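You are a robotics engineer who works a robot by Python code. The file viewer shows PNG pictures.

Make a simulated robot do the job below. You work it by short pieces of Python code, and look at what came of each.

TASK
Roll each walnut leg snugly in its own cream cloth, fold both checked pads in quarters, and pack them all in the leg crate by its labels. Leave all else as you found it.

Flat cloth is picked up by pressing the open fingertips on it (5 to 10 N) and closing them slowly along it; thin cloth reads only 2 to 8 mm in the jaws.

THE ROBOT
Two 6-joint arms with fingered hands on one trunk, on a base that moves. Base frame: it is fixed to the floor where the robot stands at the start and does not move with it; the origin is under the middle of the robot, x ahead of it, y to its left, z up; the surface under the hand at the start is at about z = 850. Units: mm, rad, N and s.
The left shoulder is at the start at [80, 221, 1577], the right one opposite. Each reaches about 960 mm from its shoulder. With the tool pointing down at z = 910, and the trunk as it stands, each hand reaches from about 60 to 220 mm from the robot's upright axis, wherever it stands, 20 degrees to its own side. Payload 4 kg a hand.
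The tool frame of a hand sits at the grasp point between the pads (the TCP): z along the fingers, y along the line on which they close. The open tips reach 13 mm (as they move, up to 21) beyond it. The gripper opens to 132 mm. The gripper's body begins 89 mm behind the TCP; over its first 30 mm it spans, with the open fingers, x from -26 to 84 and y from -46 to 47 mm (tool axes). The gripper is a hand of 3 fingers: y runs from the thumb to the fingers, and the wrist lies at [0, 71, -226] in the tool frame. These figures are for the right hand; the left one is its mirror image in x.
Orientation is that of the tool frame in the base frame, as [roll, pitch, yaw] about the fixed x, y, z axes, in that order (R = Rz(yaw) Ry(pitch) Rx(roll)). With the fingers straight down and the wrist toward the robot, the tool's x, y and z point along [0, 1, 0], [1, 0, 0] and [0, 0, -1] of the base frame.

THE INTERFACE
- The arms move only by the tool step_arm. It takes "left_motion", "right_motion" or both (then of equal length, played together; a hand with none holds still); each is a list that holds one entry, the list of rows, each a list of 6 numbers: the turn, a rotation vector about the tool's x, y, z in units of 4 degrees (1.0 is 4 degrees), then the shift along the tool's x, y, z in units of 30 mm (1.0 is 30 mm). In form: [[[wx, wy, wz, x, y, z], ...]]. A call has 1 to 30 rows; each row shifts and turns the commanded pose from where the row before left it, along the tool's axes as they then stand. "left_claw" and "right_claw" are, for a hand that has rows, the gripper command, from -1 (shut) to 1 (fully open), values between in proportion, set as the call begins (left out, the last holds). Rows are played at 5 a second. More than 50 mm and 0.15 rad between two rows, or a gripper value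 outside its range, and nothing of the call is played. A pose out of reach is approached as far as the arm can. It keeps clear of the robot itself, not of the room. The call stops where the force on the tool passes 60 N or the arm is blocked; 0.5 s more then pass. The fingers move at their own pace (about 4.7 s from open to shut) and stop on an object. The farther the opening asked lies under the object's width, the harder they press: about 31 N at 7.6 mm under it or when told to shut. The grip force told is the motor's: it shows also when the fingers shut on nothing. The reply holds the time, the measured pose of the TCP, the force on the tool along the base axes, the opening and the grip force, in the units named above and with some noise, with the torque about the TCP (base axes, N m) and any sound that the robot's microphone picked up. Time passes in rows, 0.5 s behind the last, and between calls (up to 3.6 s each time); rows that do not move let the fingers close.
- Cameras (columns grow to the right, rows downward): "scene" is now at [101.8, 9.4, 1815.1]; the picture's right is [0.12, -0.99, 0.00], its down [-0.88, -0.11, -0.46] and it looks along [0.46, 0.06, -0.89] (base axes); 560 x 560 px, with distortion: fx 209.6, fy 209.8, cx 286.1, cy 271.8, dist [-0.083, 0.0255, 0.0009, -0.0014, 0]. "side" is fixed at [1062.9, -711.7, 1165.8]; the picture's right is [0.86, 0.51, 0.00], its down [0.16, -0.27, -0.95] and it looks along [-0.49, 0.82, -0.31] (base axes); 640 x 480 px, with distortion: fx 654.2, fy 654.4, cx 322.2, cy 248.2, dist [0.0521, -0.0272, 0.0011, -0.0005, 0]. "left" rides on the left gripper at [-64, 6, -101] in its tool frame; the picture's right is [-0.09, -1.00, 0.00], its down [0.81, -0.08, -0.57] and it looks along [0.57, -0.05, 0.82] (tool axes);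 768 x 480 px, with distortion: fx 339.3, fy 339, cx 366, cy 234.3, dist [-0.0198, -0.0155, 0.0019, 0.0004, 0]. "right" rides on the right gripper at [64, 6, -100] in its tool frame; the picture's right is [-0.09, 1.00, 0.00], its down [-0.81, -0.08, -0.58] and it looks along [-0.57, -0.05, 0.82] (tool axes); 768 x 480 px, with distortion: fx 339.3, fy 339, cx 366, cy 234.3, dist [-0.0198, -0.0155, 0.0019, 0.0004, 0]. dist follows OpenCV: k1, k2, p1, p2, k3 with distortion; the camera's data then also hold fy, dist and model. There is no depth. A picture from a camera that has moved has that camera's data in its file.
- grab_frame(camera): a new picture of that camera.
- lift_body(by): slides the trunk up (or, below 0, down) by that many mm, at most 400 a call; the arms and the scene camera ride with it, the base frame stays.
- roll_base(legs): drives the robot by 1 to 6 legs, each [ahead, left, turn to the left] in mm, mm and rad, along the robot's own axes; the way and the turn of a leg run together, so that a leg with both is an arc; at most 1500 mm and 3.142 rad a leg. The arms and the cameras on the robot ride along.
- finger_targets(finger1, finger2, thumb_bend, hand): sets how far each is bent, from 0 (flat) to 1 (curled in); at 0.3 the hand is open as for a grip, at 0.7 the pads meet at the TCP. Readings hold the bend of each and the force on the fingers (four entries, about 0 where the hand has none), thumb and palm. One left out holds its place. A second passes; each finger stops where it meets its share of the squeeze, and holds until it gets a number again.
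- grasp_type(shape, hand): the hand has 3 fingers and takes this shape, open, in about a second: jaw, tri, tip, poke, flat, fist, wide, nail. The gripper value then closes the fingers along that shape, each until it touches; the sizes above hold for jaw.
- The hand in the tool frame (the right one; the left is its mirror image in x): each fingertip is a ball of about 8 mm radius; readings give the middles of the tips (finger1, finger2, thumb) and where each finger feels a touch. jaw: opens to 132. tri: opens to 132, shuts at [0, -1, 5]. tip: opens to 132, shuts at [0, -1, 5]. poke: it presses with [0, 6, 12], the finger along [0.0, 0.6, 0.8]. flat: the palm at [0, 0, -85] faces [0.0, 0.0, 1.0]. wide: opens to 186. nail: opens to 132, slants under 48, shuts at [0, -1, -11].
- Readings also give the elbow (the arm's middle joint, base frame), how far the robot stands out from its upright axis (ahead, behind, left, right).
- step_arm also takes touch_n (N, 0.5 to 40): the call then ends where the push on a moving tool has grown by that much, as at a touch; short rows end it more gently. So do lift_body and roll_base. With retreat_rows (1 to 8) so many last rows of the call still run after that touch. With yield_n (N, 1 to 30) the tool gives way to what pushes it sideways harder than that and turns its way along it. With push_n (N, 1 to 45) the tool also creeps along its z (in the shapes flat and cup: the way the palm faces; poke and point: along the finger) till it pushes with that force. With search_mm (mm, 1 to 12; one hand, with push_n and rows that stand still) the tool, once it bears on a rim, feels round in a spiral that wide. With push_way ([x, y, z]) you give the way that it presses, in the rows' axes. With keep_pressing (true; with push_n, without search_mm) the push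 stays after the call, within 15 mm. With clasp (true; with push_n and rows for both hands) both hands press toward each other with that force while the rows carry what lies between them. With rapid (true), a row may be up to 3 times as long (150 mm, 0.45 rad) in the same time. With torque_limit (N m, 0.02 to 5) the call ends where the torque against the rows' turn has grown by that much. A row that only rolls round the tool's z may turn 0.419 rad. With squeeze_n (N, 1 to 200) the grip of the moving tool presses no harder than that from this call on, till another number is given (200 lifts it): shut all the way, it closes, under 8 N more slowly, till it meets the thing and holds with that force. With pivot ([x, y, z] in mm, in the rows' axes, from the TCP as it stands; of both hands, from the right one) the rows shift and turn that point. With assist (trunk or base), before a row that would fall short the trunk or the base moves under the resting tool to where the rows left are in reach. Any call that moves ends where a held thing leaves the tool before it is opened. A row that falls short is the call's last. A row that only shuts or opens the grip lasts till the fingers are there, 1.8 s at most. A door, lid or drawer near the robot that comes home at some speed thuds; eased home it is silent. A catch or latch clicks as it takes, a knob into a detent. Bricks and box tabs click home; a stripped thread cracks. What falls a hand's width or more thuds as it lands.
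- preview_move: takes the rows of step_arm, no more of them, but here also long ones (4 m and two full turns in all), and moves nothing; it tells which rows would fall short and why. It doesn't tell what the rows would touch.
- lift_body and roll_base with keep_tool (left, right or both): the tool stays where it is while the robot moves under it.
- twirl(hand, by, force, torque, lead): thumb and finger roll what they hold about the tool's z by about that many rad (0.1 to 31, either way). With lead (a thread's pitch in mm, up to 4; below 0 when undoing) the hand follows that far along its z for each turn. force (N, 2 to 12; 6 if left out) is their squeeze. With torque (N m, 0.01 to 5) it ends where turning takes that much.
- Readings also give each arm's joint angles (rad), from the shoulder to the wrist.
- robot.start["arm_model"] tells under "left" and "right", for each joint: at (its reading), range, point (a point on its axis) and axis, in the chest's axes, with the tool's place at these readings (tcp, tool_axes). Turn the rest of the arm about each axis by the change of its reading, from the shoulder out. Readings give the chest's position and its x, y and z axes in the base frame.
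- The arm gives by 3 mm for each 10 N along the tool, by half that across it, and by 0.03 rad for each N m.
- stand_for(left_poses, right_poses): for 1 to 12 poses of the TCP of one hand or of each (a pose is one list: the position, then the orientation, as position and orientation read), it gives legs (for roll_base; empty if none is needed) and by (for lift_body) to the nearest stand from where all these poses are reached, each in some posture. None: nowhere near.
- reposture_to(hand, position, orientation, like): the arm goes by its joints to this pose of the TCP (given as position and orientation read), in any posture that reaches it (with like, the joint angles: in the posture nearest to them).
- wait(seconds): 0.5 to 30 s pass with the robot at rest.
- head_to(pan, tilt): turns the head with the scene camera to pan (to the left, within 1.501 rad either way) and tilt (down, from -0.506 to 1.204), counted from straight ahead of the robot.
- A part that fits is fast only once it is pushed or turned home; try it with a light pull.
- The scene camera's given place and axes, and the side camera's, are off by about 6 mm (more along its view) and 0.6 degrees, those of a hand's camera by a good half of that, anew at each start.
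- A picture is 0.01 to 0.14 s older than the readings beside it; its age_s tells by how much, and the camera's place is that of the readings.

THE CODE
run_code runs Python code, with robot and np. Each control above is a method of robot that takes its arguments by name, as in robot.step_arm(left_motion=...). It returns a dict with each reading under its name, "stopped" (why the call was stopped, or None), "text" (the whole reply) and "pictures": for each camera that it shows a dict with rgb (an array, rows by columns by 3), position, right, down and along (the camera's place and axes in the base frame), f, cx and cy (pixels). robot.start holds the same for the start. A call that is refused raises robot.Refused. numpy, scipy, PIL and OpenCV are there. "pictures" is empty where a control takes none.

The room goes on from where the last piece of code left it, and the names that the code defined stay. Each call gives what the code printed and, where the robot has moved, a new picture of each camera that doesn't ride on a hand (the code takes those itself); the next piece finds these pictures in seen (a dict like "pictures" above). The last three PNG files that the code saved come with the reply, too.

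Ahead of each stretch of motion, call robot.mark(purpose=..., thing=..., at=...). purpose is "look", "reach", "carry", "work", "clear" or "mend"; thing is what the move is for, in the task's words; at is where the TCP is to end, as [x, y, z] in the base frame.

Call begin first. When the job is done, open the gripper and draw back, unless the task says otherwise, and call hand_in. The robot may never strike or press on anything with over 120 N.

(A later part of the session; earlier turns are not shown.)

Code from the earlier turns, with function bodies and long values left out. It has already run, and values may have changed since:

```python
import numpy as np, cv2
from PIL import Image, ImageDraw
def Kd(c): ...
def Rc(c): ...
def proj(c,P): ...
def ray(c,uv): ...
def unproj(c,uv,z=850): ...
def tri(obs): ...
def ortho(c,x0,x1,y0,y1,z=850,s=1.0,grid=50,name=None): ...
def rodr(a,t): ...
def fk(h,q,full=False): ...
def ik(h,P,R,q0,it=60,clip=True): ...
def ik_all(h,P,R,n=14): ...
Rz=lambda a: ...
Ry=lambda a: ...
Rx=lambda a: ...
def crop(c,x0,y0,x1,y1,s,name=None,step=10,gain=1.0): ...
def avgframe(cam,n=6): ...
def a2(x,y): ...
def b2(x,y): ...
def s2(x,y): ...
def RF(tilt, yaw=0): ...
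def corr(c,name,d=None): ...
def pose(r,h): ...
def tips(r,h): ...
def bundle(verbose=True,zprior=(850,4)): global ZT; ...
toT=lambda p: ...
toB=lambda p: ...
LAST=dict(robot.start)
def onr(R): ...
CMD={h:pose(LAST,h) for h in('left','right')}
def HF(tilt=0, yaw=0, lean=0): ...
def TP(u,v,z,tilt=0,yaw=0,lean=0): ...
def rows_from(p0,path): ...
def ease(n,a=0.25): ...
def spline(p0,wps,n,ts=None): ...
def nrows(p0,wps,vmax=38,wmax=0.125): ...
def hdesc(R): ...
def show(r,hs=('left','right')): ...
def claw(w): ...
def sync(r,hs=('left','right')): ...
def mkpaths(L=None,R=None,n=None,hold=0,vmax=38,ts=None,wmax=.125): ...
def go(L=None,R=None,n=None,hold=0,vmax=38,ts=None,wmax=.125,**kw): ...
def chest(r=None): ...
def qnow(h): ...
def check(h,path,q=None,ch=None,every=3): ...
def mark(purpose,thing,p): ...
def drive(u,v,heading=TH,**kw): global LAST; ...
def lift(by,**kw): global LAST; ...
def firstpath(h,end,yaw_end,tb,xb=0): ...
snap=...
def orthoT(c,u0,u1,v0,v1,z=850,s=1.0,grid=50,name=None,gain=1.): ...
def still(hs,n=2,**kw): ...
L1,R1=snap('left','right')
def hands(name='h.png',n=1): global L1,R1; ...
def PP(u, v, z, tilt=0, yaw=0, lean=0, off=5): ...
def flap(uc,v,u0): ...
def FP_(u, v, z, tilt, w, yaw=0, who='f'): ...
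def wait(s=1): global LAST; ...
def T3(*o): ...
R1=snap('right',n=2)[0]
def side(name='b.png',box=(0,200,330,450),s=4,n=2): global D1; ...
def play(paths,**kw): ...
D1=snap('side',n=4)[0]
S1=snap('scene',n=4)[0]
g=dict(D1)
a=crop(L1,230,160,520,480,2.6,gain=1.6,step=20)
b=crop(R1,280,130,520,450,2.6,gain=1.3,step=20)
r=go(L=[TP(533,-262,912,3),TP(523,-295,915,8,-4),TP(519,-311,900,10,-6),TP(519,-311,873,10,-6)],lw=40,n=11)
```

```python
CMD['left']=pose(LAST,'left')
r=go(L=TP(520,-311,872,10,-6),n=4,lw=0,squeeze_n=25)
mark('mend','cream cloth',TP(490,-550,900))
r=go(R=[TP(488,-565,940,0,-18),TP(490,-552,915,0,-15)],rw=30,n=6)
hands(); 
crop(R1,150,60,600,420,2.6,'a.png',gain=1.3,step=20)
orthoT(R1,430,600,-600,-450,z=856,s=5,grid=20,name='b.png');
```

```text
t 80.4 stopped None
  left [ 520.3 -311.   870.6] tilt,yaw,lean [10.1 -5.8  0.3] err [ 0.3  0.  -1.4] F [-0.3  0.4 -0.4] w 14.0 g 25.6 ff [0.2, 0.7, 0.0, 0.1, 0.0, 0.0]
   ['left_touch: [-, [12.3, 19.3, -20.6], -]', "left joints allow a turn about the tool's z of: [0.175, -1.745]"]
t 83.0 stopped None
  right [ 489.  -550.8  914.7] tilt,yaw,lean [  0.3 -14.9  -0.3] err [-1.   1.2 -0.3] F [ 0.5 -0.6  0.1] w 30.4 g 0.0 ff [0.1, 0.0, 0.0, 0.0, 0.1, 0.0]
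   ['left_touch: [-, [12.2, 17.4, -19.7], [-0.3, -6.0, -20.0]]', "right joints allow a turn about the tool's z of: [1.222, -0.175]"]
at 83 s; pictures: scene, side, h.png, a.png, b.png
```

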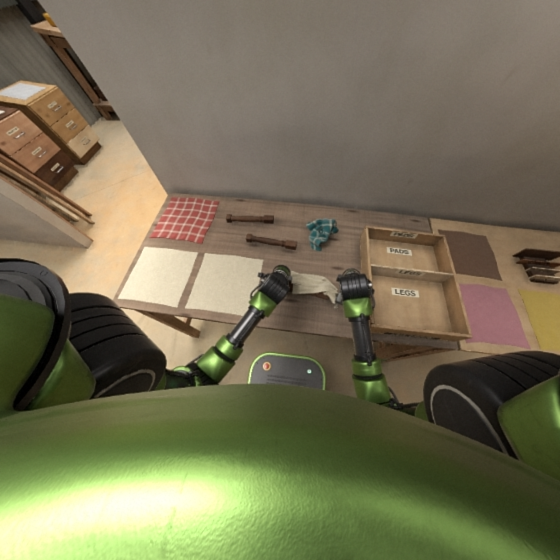

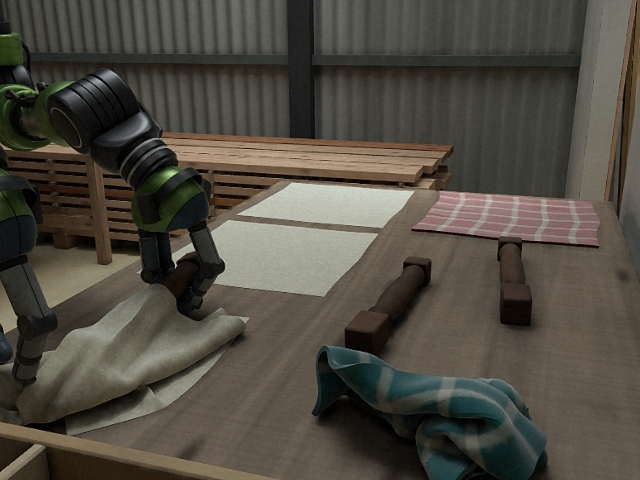

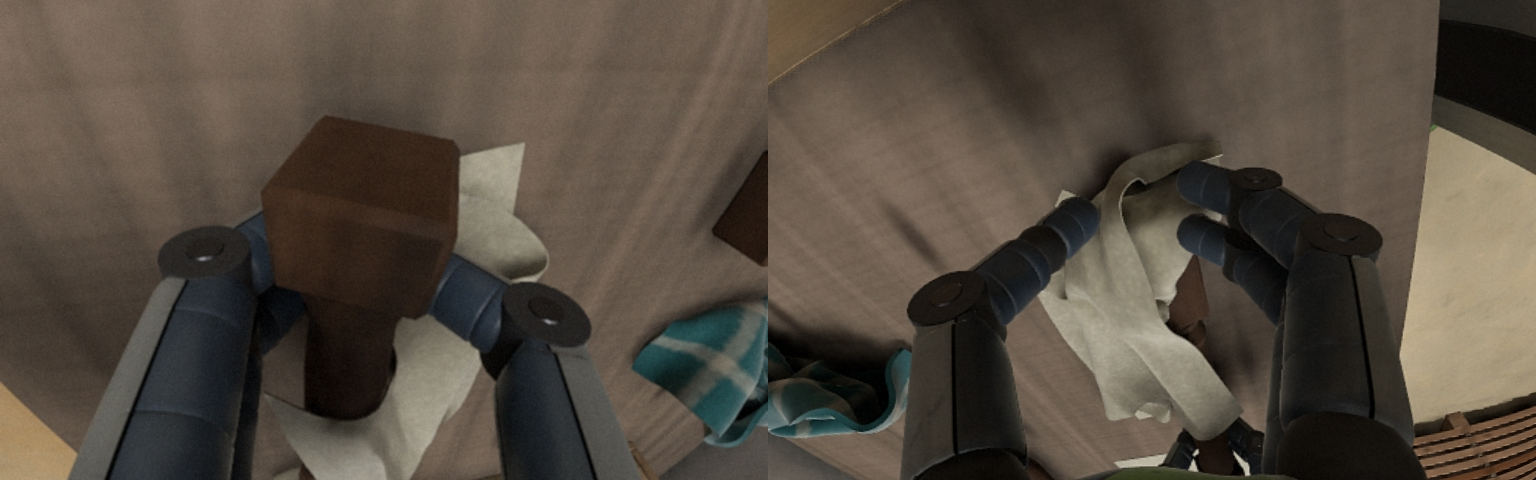

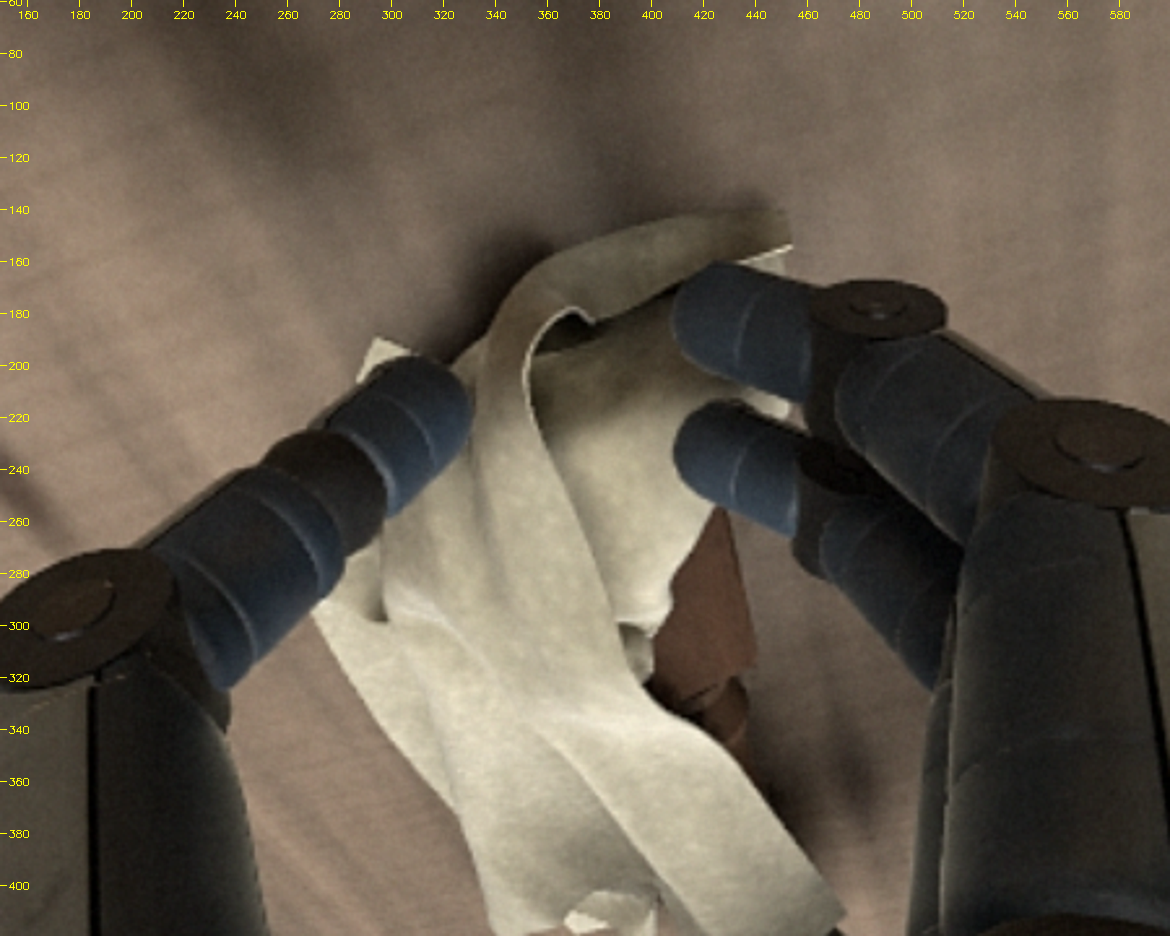

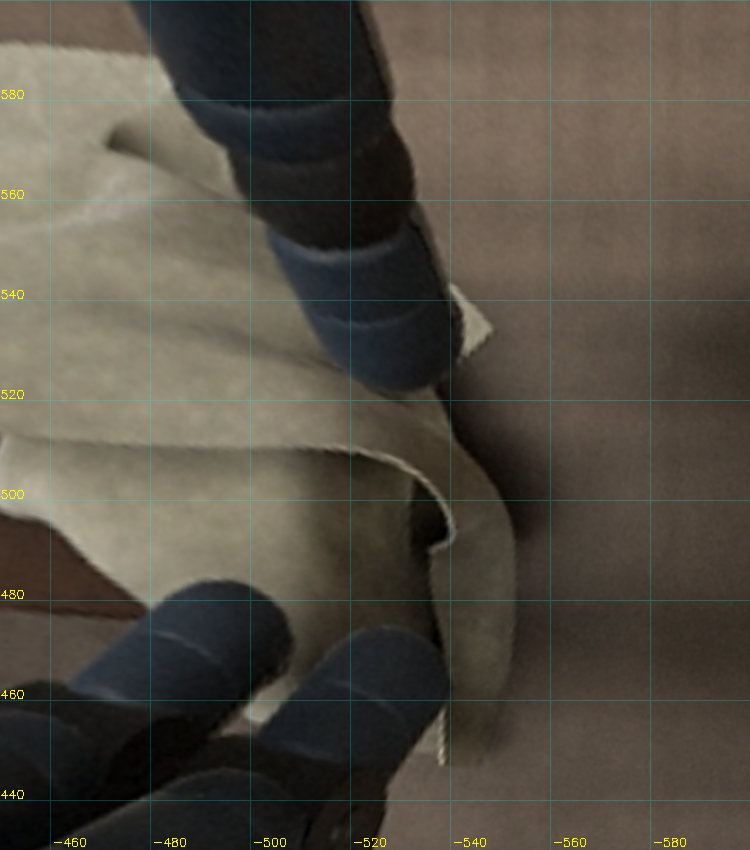

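```python
show(LAST); print(LAST['left_fingertips'],LAST['left_bend'])
hands(n=3); D1=snap('side',n=4)[0]; S1=snap('scene',n=4)[0]
g=dict(D1); g['rgb']=(255*(D1['rgb']/255.)**.55).astype(np.uint8)
crop(g,0,240,270,445,5.5,'b.png',step=10)
crop(L1,200,90,600,480,2.6,'a.png',gain=1.6,step=20)
orthoT(S1,380,680,-620,-200,z=860,s=2.5,grid=20,gain=1.2,name='c.png');
```

```text
t 83.0 stopped None
  left [ 520.2 -310.9  870.6] tilt,yaw,lean [10.1 -5.9  0.2] err [ 0.2  0.1 -1.4] F [-0.7  0.9 -0.2] w 1.8 g 25.2 ff [0.2, 1.5, 0.0, 0.0, 1.3, 0.1]
  right [ 489.  -550.8  914.7] tilt,yaw,lean [  0.3 -14.9  -0.3] err [-1.   1.2 -0.3] F [ 0.5 -0.6  0.1] w 30.4 g 0.0 ff [0.1, 0.0, 0.0, 0.0, 0.1, 0.0]
   ['left_touch: [-, [12.2, 17.4, -19.7], [-0.3, -6.0, -20.0]]', "right joints allow a turn about the tool's z of: [1.222, -0.175]"]
[[-11.7, 2.4, 2.2], [12.3, 2.9, 1.6], [0.4, -0.3, -0.8]] [0.73, 0.73, 0.79]
at 83 s; pictures: b.png, a.png, c.png
```

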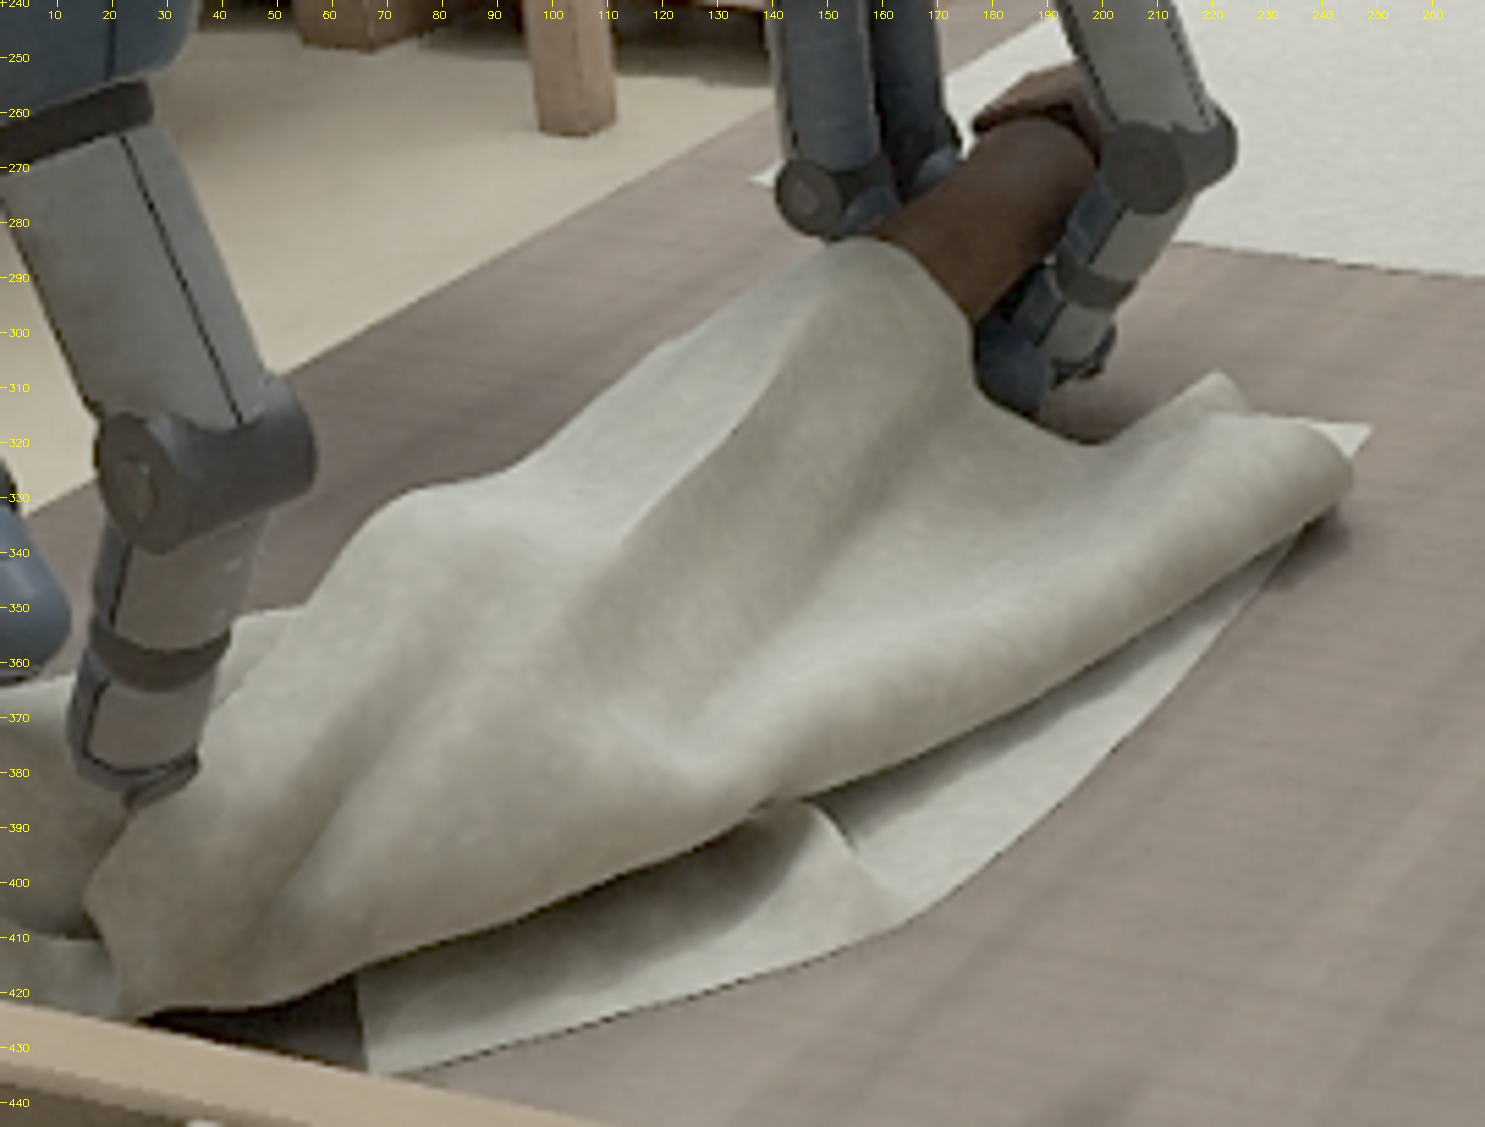

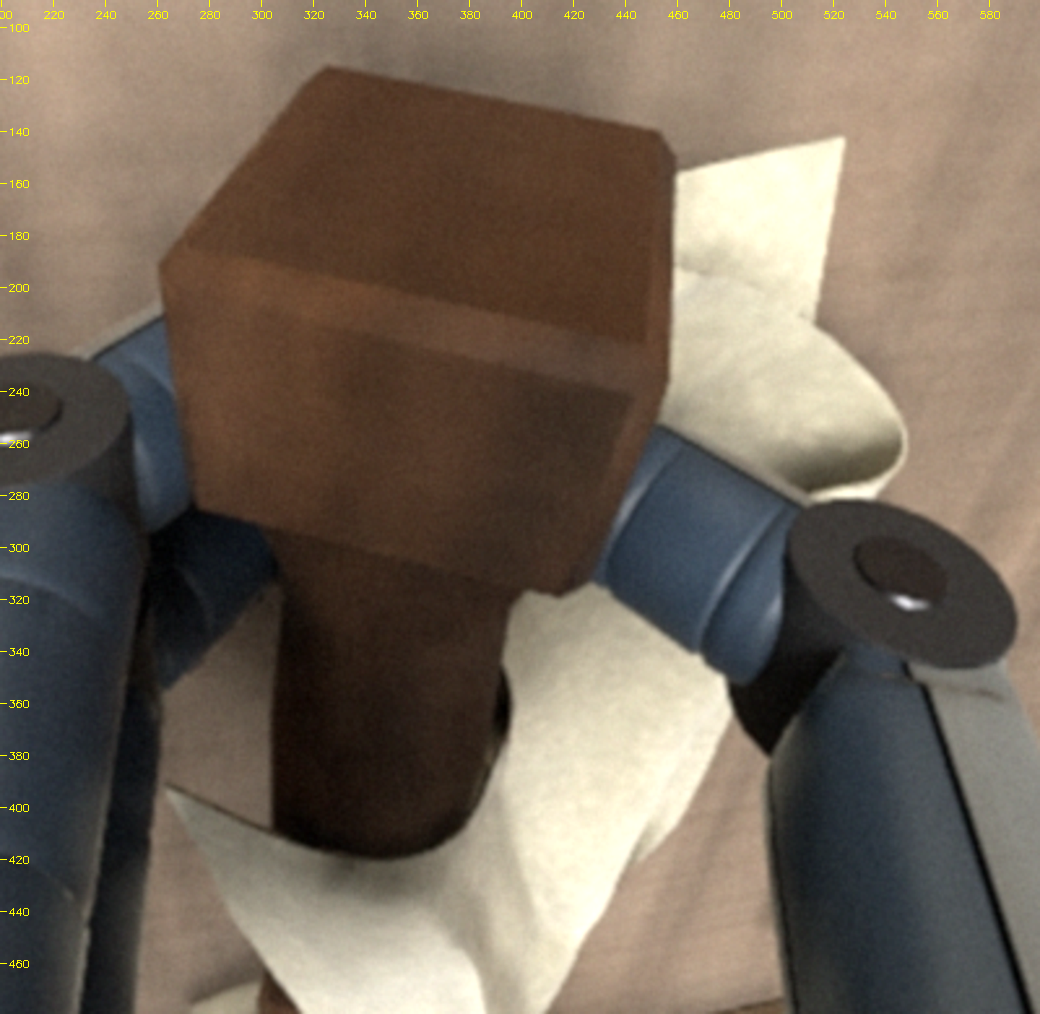

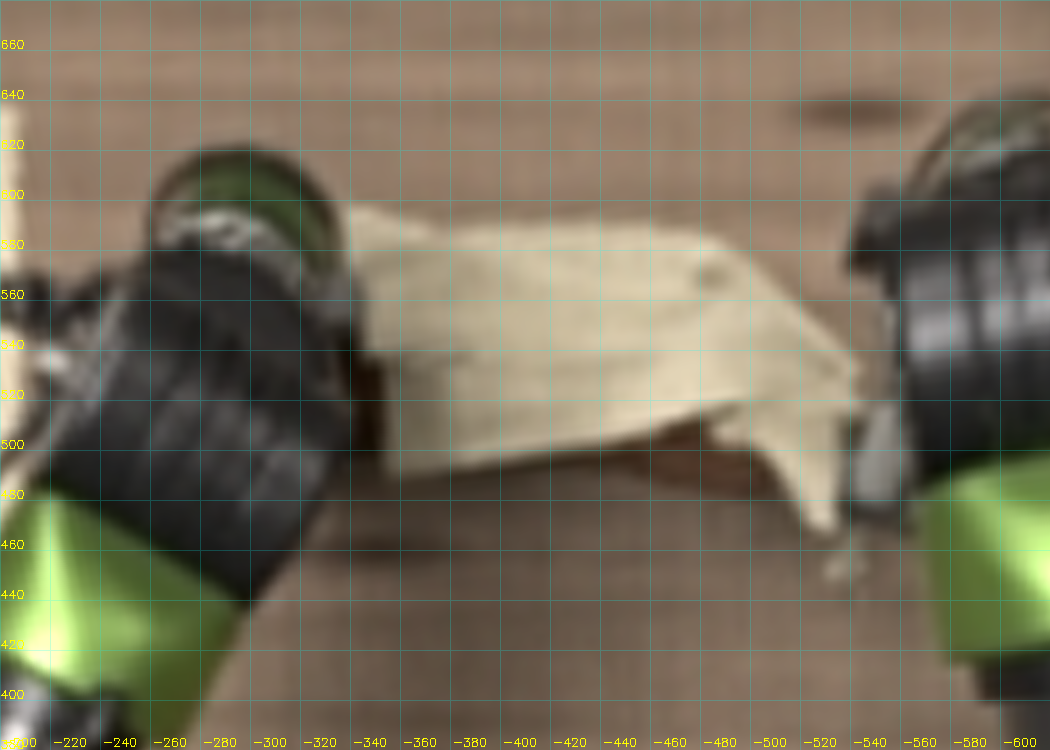

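```python
def aftpush(r,hs,F=None):
    for h in hs:
        p,R=pose(r,h); f=np.array(r.get(h+'_mean force',r[h+'_wrist_force']),float); fz=-f@R[:,2] if F is None else F
        CMD[h]=(p+0.3*fz*R[:,2],CMD[h][1])
r=go(R=[TP(488,-537,895,0,-12),TP(488,-535,868,0,-10)],n=7)
r=still(['right'],6,push_n=12,keep_pressing=True); aftpush(r,['right'],12)
mark('mend','walnut leg',TP(525,-250,872))
CMD['left']=pose(LAST,'left')
r=go(L=TP(526,-261,872,10,-6),n=10,touch_n=9,hold=1); show(r)
hands(); side()
```

```text
t 84.9 stopped None
  right [ 487.  -534.1  867.4] tilt,yaw,lean [  0.2 -10.1  -0.2] err [-1.   0.9 -0.6] F [-0.1 -0.4  0.7] w 30.7 g 0.0 ff [0.0, 0.0, 0.1, 0.0, 0.0, 0.0]
   ['left_touch: [-, [11.9, 17.5, -20.0], [1.6, -5.3, -20.8]]', "right joints allow a turn about the tool's z of: [1.396, -0.175]"]
t 86.2 stopped None
  right [ 487.4 -534.2  865.1] tilt,yaw,lean [  0.2 -10.   -0.3] err [-0.6  0.8 -2.9] F [-1.6 -1.3 12.7] w 30.4 g 0.1 ff [0.1, 0.0, 0.1, 0.0, 0.0, 0.0]
   ['left_mean force: [-0.47, 0.37, -0.53]', 'left_touch: [-, [12.3, 18.1, -20.4], [1.4, -6.2, -20.4]]', 'right_mean force: [-0.79, -1.3, 9.42]', 'right_still pressing with: 12', "right joints allow a turn about the tool's z of: [1.396, -0.175]"]
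t 90.1 stopped None
  left [ 526.9 -260.9  872.3] tilt,yaw,lean [10.1 -6.2 -0.2] err [0.9 0.1 0.3] F [-0.4 -0.6 -1.5] w 0.0 g 25.3 ff [0.6, 0.1, 0.0, 0.1, 0.6, 0.0]
   ['left_touch: [[-11.4, 16.4, -17.8], -, [-6.8, -12.6, -23.9]]', 'right_still pressing with: 12', 'right_touch: [-, [-11.7, 22.8, 13.3], [-1.0, -26.1, 15.4]]', "left joints allow a turn about the tool's z of: [0.0, -1.92]"]
t 90.1 stopped None
  left [ 526.9 -260.9  872.3] tilt,yaw,lean [10.1 -6.2 -0.2] err [0.9 0.1 0.3] F [-0.4 -0.6 -1.5] w 0.0 g 25.3 ff [0.6, 0.1, 0.0, 0.1, 0.6, 0.0]
  right [ 488.6 -533.1  864.6] tilt,yaw,lean [  0.3 -10.   -0.1] err [1.2 1.2 3.1] F [-0.2  0.8 12.2] w 29.9 g 0.1 ff [0.0, 3.8, 0.0, 0.0, 1.4, 0.0]
   ['left_touch: [[-11.4, 16.4, -17.8], -, [-6.8, -12.6, -23.9]]', 'right_still pressing with: 12', 'right_touch: [-, [-11.7, 22.8, 13.3], [-1.0, -26.1, 15.4]]', "left joints allow a turn about the tool's z of: [0.0, -1.92]"]
at 90 s; pictures: scene, side, h.png, b.png
```

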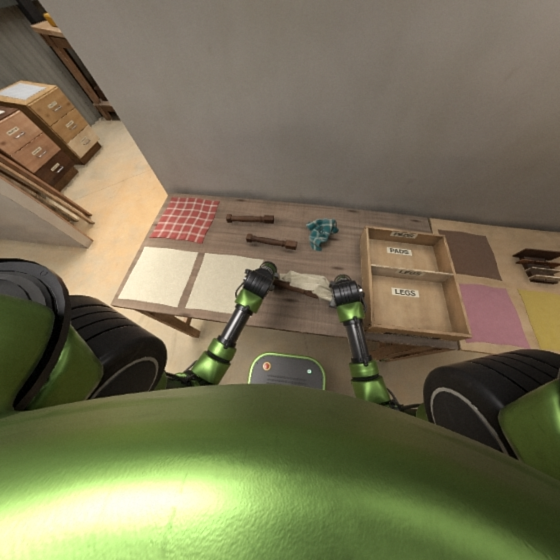

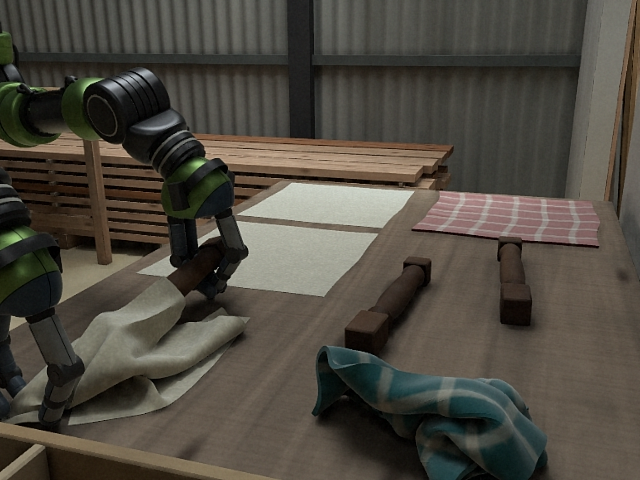

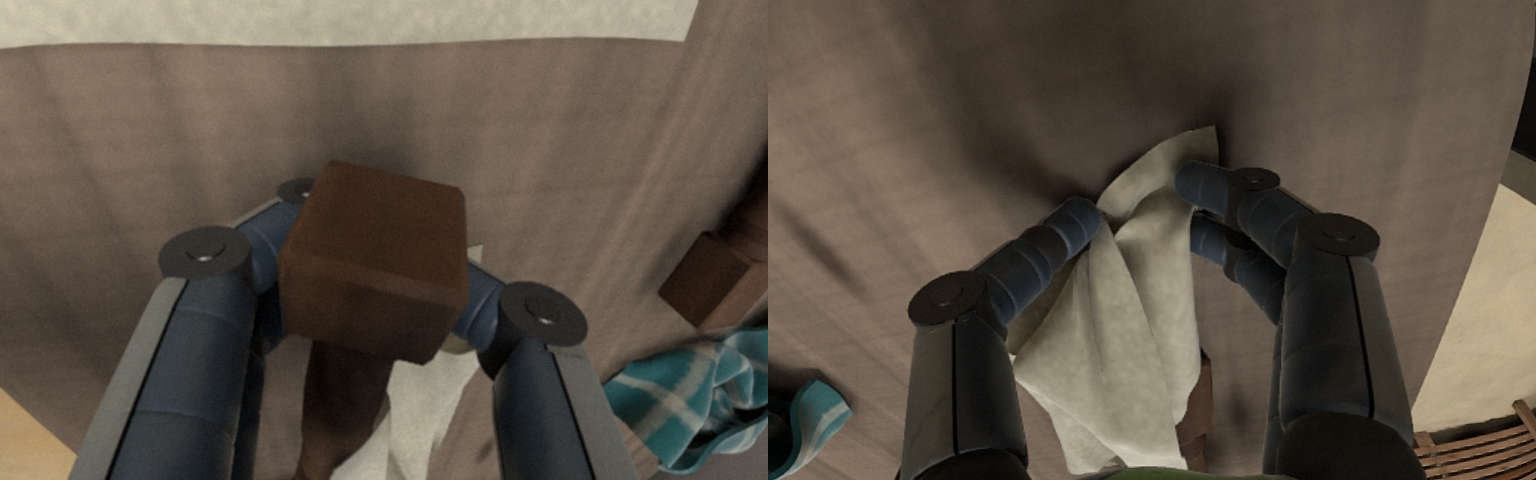

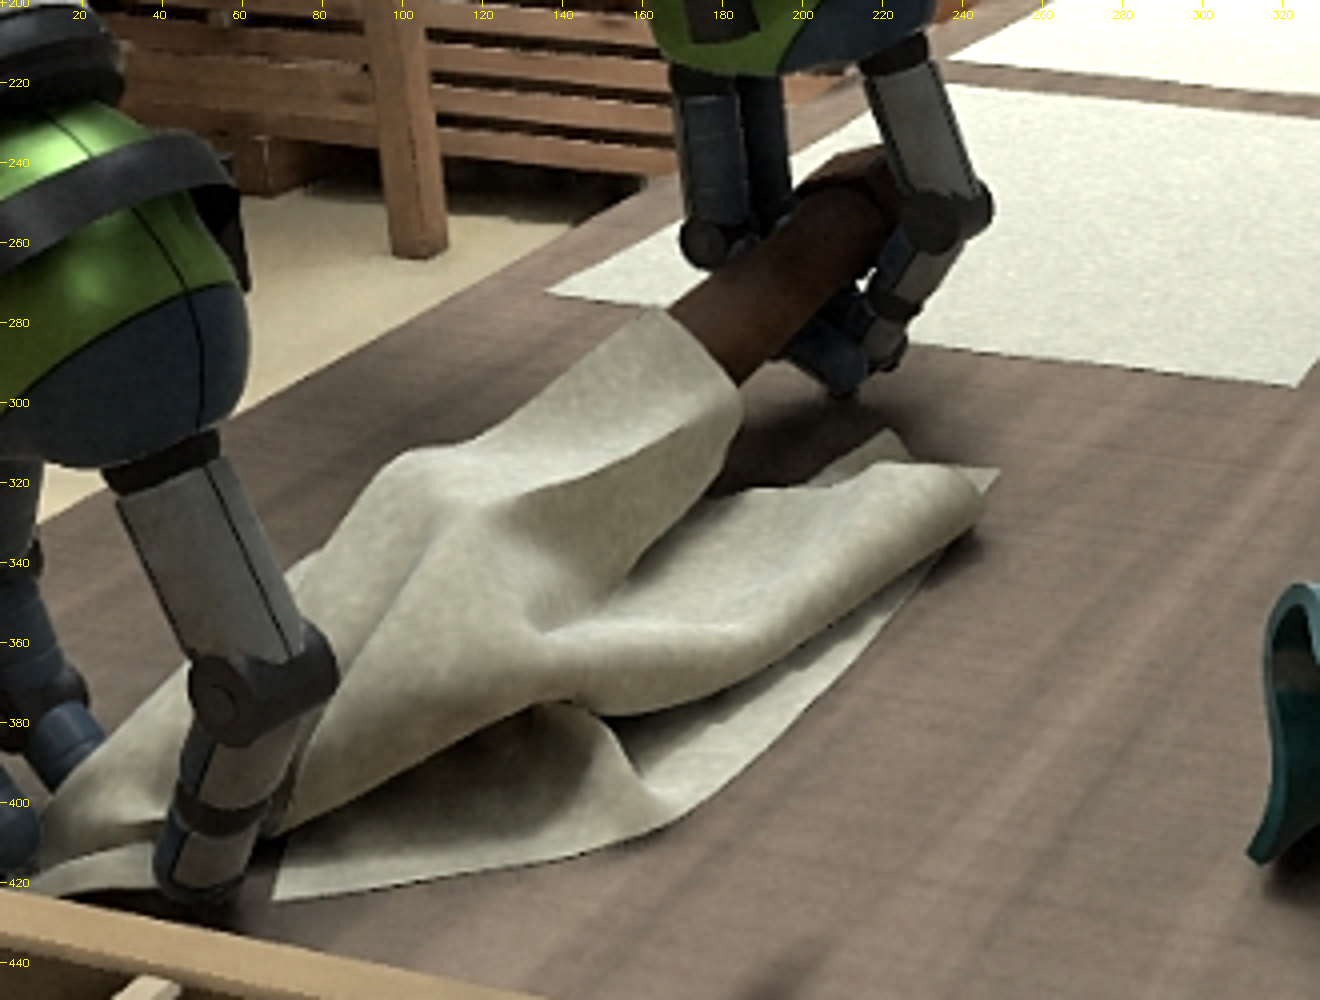

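```python
r=go(L=TP(528,-201,874,10,-8),n=12,touch_n=9,hold=1); show(r)
hands(); side()
```

```text
t 92.3 stopped None
  left [ 528.  -226.4  872.8] tilt,yaw,lean [10.1 -7.2 -0.2] err [  0.  -25.4  -1.2] F [-0.3 -0.1 -0.8] w 0.0 g 24.9 ff [0.0, 0.2, 0.0, 0.1, 0.4, 0.0]
   ['left_touch: [-, -, [1.5, -16.7, -33.1]]', 'left hand out of reach, approached as far as the arm can: row 8 (row 8: joint 6 at its end (1 is at the shoulder); short by 8.0 mm and 0.017 rad)', 'right_still pressing with: 12', 'right_touch: [-, [-12.4, 23.2, 14.3], -]', "left joints allow a turn about the tool's z of: [0.0, -1.92]"]
t 92.3 stopped None
  left [ 528.  -226.4  872.8] tilt,yaw,lean [10.1 -7.2 -0.2] err [  0.  -25.4  -1.2] F [-0.3 -0.1 -0.8] w 0.0 g 24.9 ff [0.0, 0.2, 0.0, 0.1, 0.4, 0.0]
  right [ 488.8 -533.1  865.1] tilt,yaw,lean [  0.2 -10.   -0.1] err [1.4 1.1 3.6] F [ 0.7  0.4 13. ] w 29.9 g 0.1 ff [0.0, 4.8, 0.0, 0.0, 0.0, 0.0]
   ['left_touch: [-, -, [1.5, -16.7, -33.1]]', 'left hand out of reach, approached as far as the arm can: row 8 (row 8: joint 6 at its end (1 is at the shoulder); short by 8.0 mm and 0.017 rad)', 'right_still pressing with: 12', 'right_touch: [-, [-12.4, 23.2, 14.3], -]', "left joints allow a turn about the tool's z of: [0.0, -1.92]"]
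at 92 s; pictures: scene, side, h.png, b.png
```

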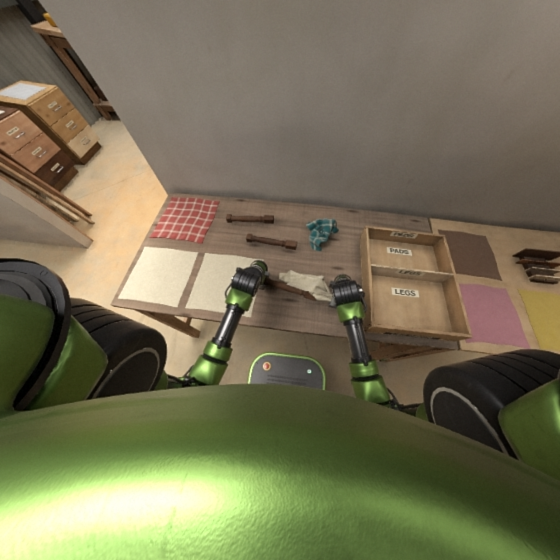

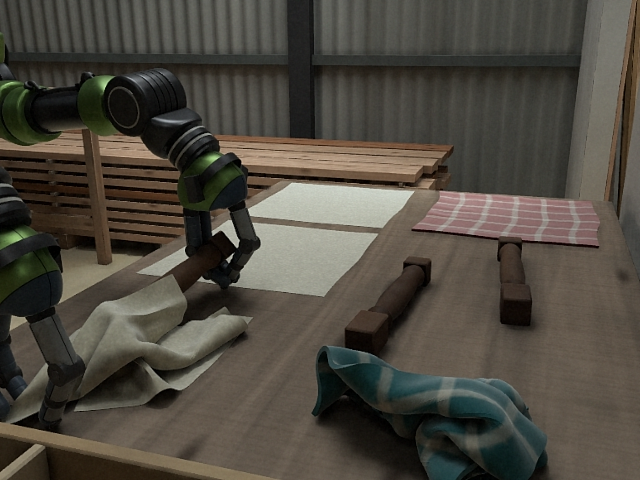

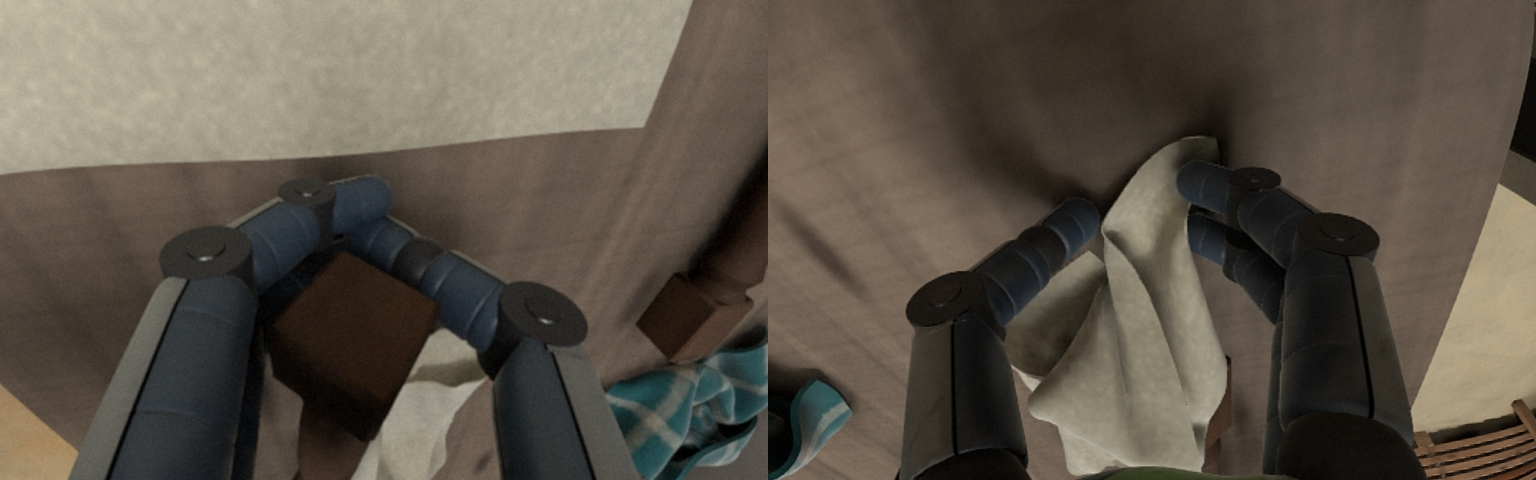

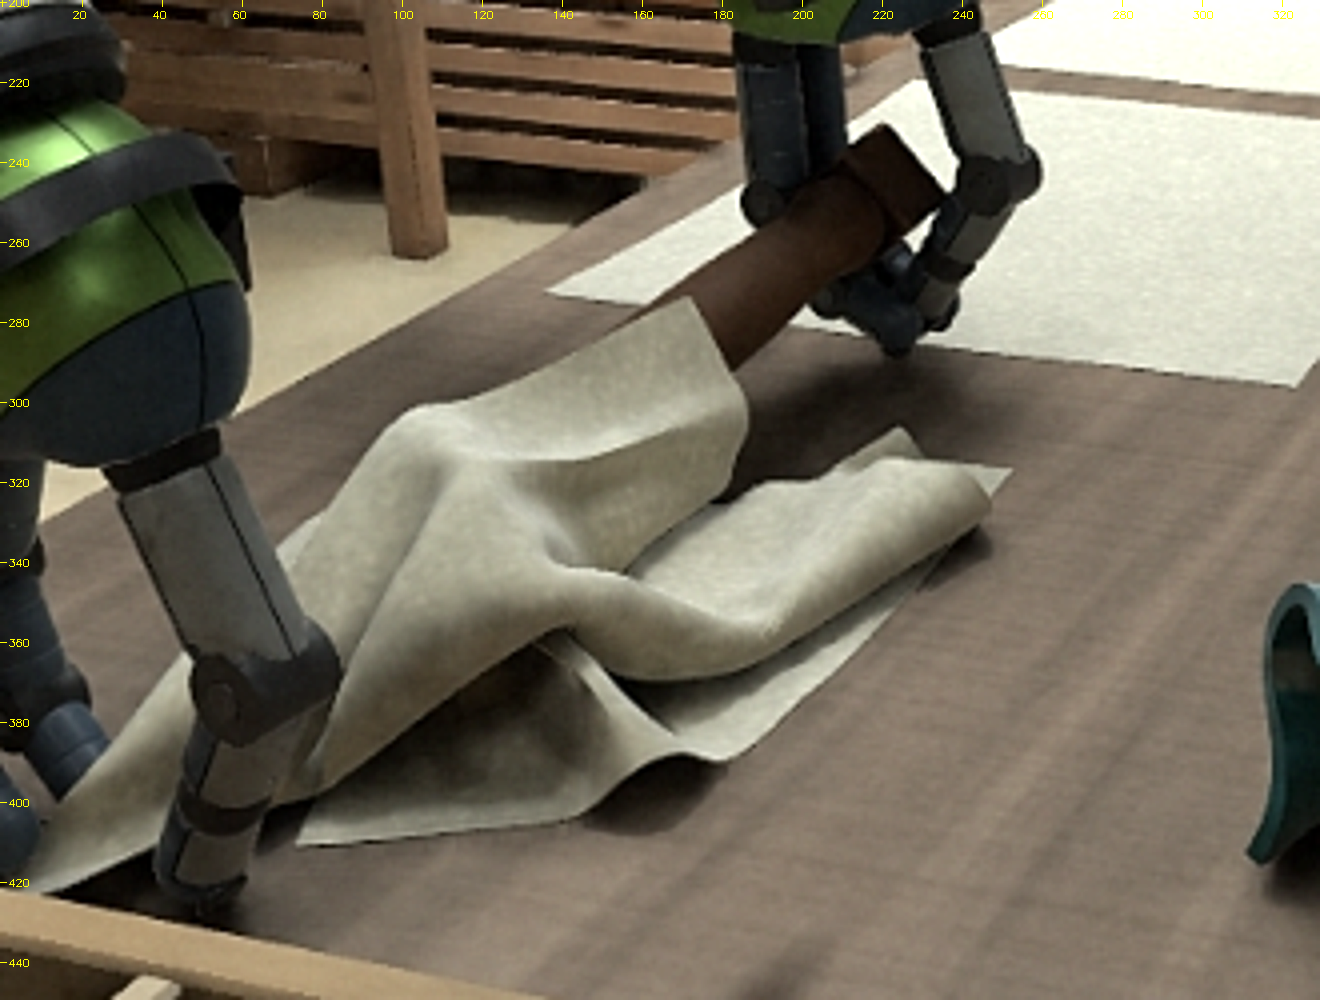

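```python
CMD['left']=pose(LAST,'left')
r=go(L=TP(528,-232,874,5,-7),n=8,lw=52,hold=2); show(r,['right'])
hands(); side()
```

```text
t 94.6 stopped None
  left [ 527.5 -231.9  874.7] tilt,yaw,lean [ 5.  -6.9  0.2] err [-0.5  0.1  0.7] F [-0.2  0.  -0.6] w 51.7 g 0.0 ff [0.0, 0.0, 0.0, 0.0, 0.1, 0.0]
   ['left_mean force: [-0.14, 0.13, -0.59]', 'right_mean force: [1.29, 1.38, 12.07]', 'right_still pressing with: 12', 'right_touch: [[8.8, 22.8, 14.2], [-13.8, 22.0, 13.5], -]', "left joints allow a turn about the tool's z of: [0.0, -1.745]"]
t 94.6 stopped None
  right [ 488.8 -533.3  864.6] tilt,yaw,lean [  0.3 -10.1  -0.2] err [1.3 0.9 3.1] F [ 1.5  1.2 13. ] w 30.7 g 0.0 ff [0.3, 1.4, 0.0, 0.0, 0.0, 0.0]
   ['left_mean force: [-0.14, 0.13, -0.59]', 'right_mean force: [1.29, 1.38, 12.07]', 'right_still pressing with: 12', 'right_touch: [[8.8, 22.8, 14.2], [-13.8, 22.0, 13.5], -]', "left joints allow a turn about the tool's z of: [0.0, -1.745]"]
at 95 s; pictures: scene, side, h.png, b.png
```

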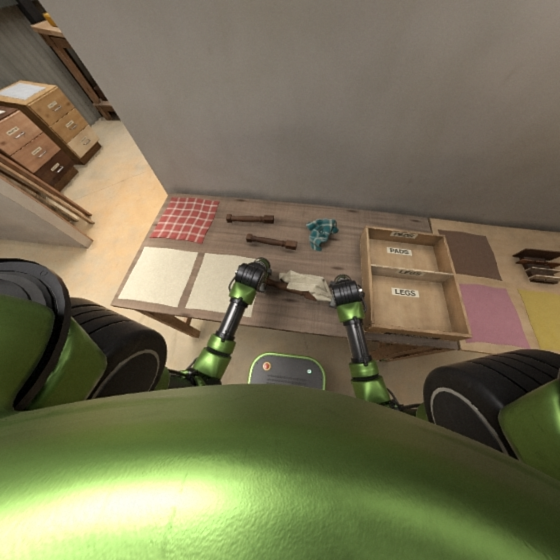

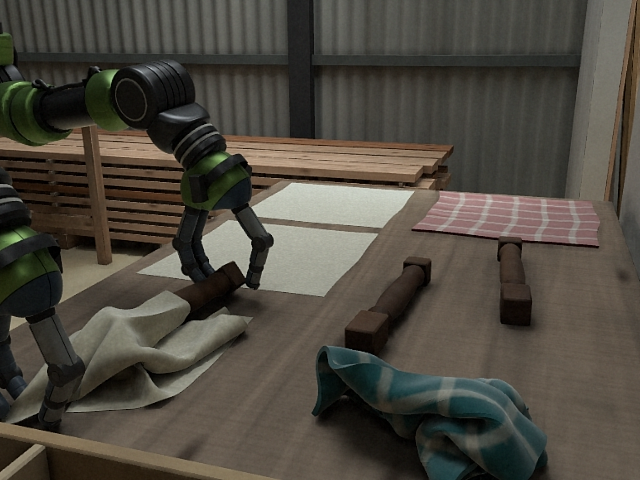

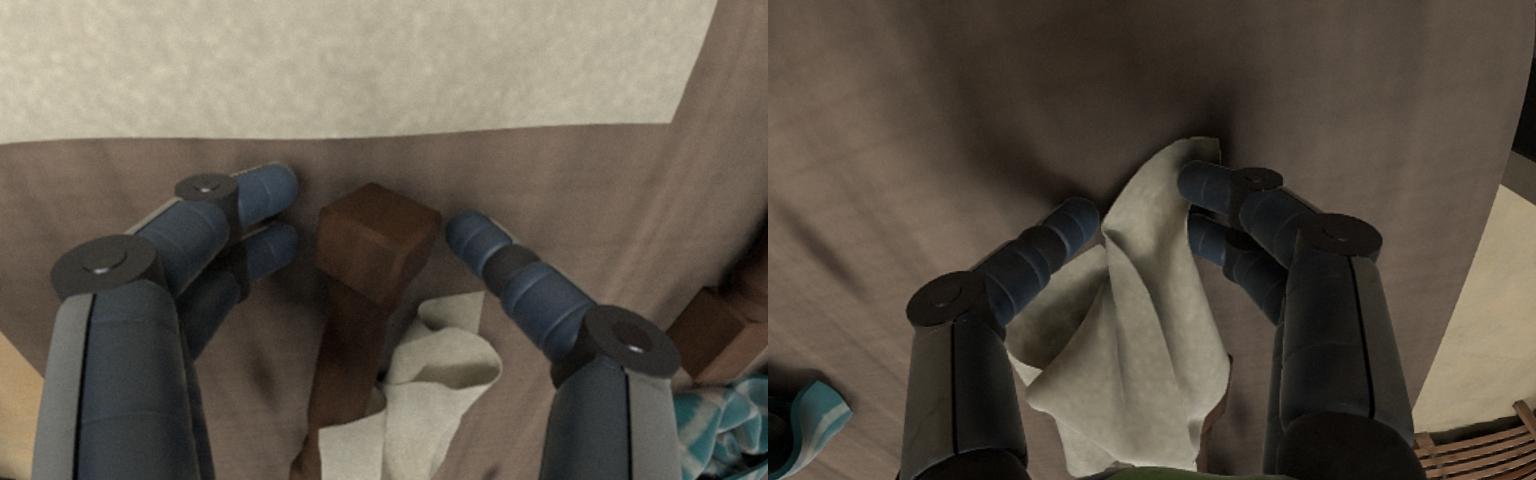

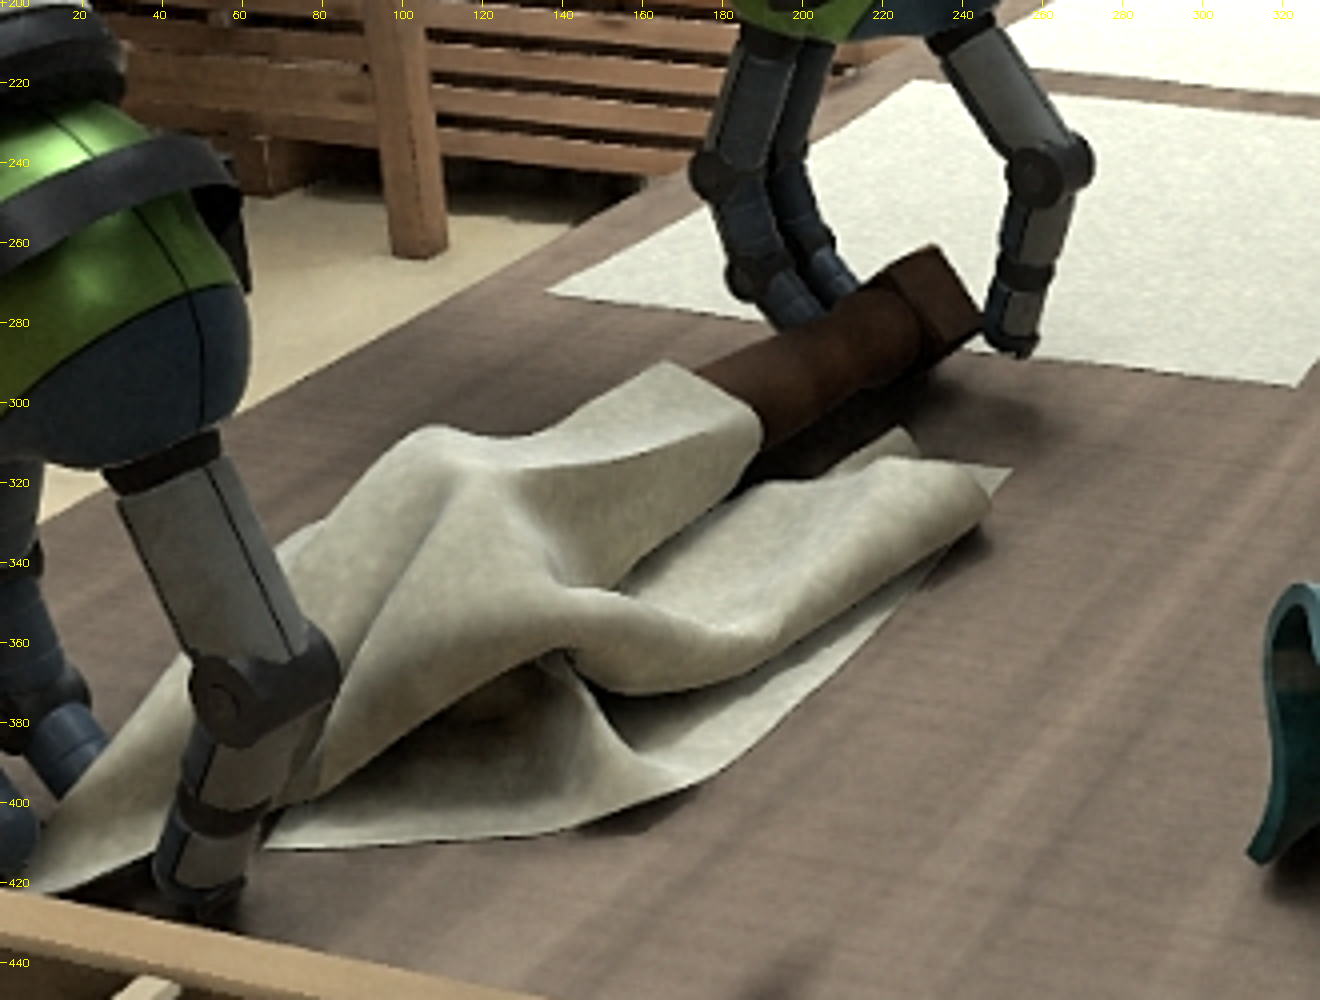

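```python
print(T3((L1,(441,214)),(D1,(245,280))),T3((L1,(388,242)),(D1,(232,260))))
print(toT(unproj(L1,[(372,183)],850)),toT(unproj(L1,[(319,211)],873)))
print(toT(unproj(L1,[(327,320),(385,335),(315,380),(376,385),(306,425),(365,415)],871)))
print('cloth edge',toT(unproj(L1,[(319,429),(365,419)],886)),T3((L1,(319,429)),(D1,(165,290))))
print('fold',toT(unproj(L1,[(420,305),(392,355),(378,385)],865)))
S1=snap('scene',n=3)[0];orthoT(S1,380,680,-620,-200,z=870,s=2.5,grid=20,gain=1.4,name='c.png');
```

```text
(array([ 551.5, -229.6,  871. ]), array([1.5, 1.5])) (array([ 530.6, -223.3,  893. ]), array([0.2, 0.2]))
[[ 530.58 -225.84  850.  ]] [[ 510.6  -223.36  873.  ]]
[[ 508.38 -279.08  871.  ]
 [ 533.64 -292.44  871.  ]
 [ 498.48 -322.98  871.  ]
 [ 529.35 -332.68  871.  ]
 [ 488.37 -367.64  871.  ]
 [ 522.85 -362.72  871.  ]]
cloth edge [[ 498.8  -342.36  886.  ]
 [ 522.13 -336.82  886.  ]] (array([ 500. , -331.7,  891. ]), array([0.1, 0.1]))
fold [[ 550.37 -281.1   865.  ]
 [ 538.36 -316.58  865.  ]
 [ 531.11 -343.    865.  ]]
at 95 s; pictures: c.png
```

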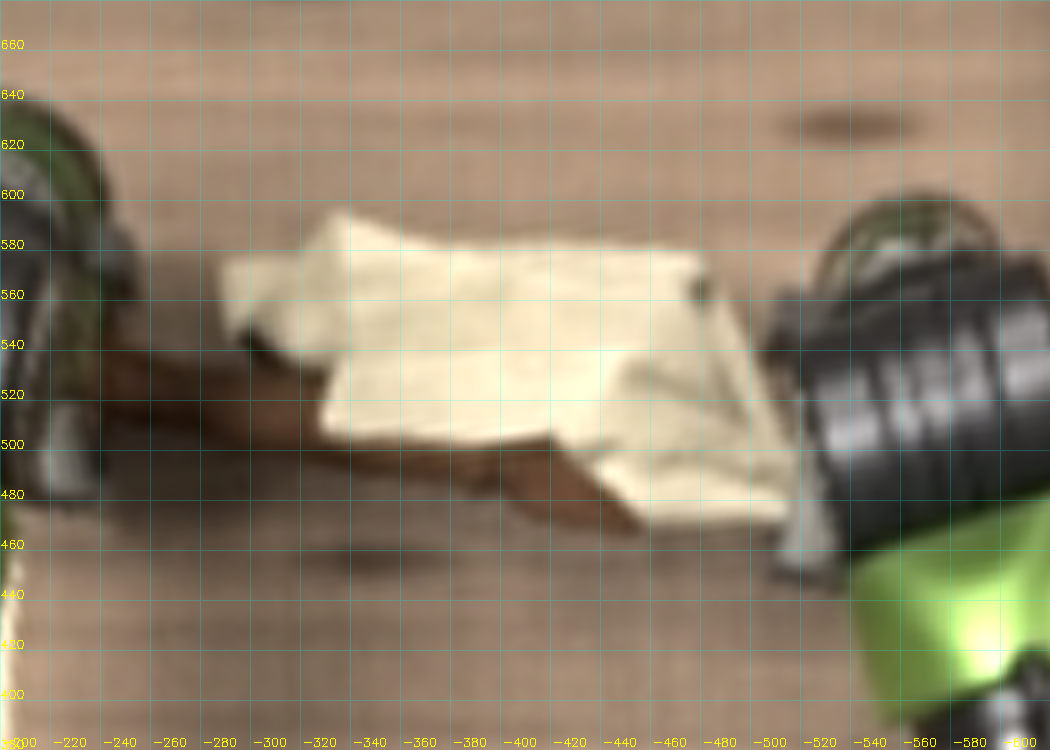

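```python
r=go(L=[TP(524,-265,883,2,-9),TP(518,-298,878,0,-10)],n=7,lw=47)
r=still(['left'],3,lw=0,squeeze_n=20)
print(r['left_fingertips'])
hands(); side()
```

```text
t 96.6 stopped None
  left [ 518.  -297.9  878.2] tilt,yaw,lean [ 0.2 -9.8 -0. ] err [0.  0.1 0.2] F [ 0.1 -0.3 -0.2] w 47.3 g 0.0 ff [0.1, 0.0, 0.1, 0.1, 0.1, 0.0]
   ['right_still pressing with: 12', 'right_touch: [-, [-13.8, 22.1, 15.1], -]', "left joints allow a turn about the tool's z of: [0.0, -1.571]"]
t 98.6 stopped None
  left [ 517.9 -298.1  878. ] tilt,yaw,lean [ 0.2 -9.8 -0. ] err [-0.1 -0.1  0. ] F [ 0.1 -0.4 -0.1] w 26.0 g 20.1 ff [8.4, 9.6, 0.0, 0.0, 17.8, 0.0]
   ['left_mean force: [0.04, -0.2, 0.0]', 'left_touch: [[-11.2, 13.6, 4.1], [11.7, 14.0, 5.5], [-0.8, -15.1, 3.4]]', 'right_mean force: [0.85, 1.48, 12.57]', 'right_still pressing with: 12', 'right_touch: [-, [-11.8, 23.2, 14.0], -]', "left joints allow a turn about the tool's z of: [0.0, -1.571]"]
[[-12.0, 18.9, 5.3], [12.4, 20.3, 5.4], [0.0, -20.4, 2.8]]
at 99 s; pictures: scene, side, h.png, b.png
```

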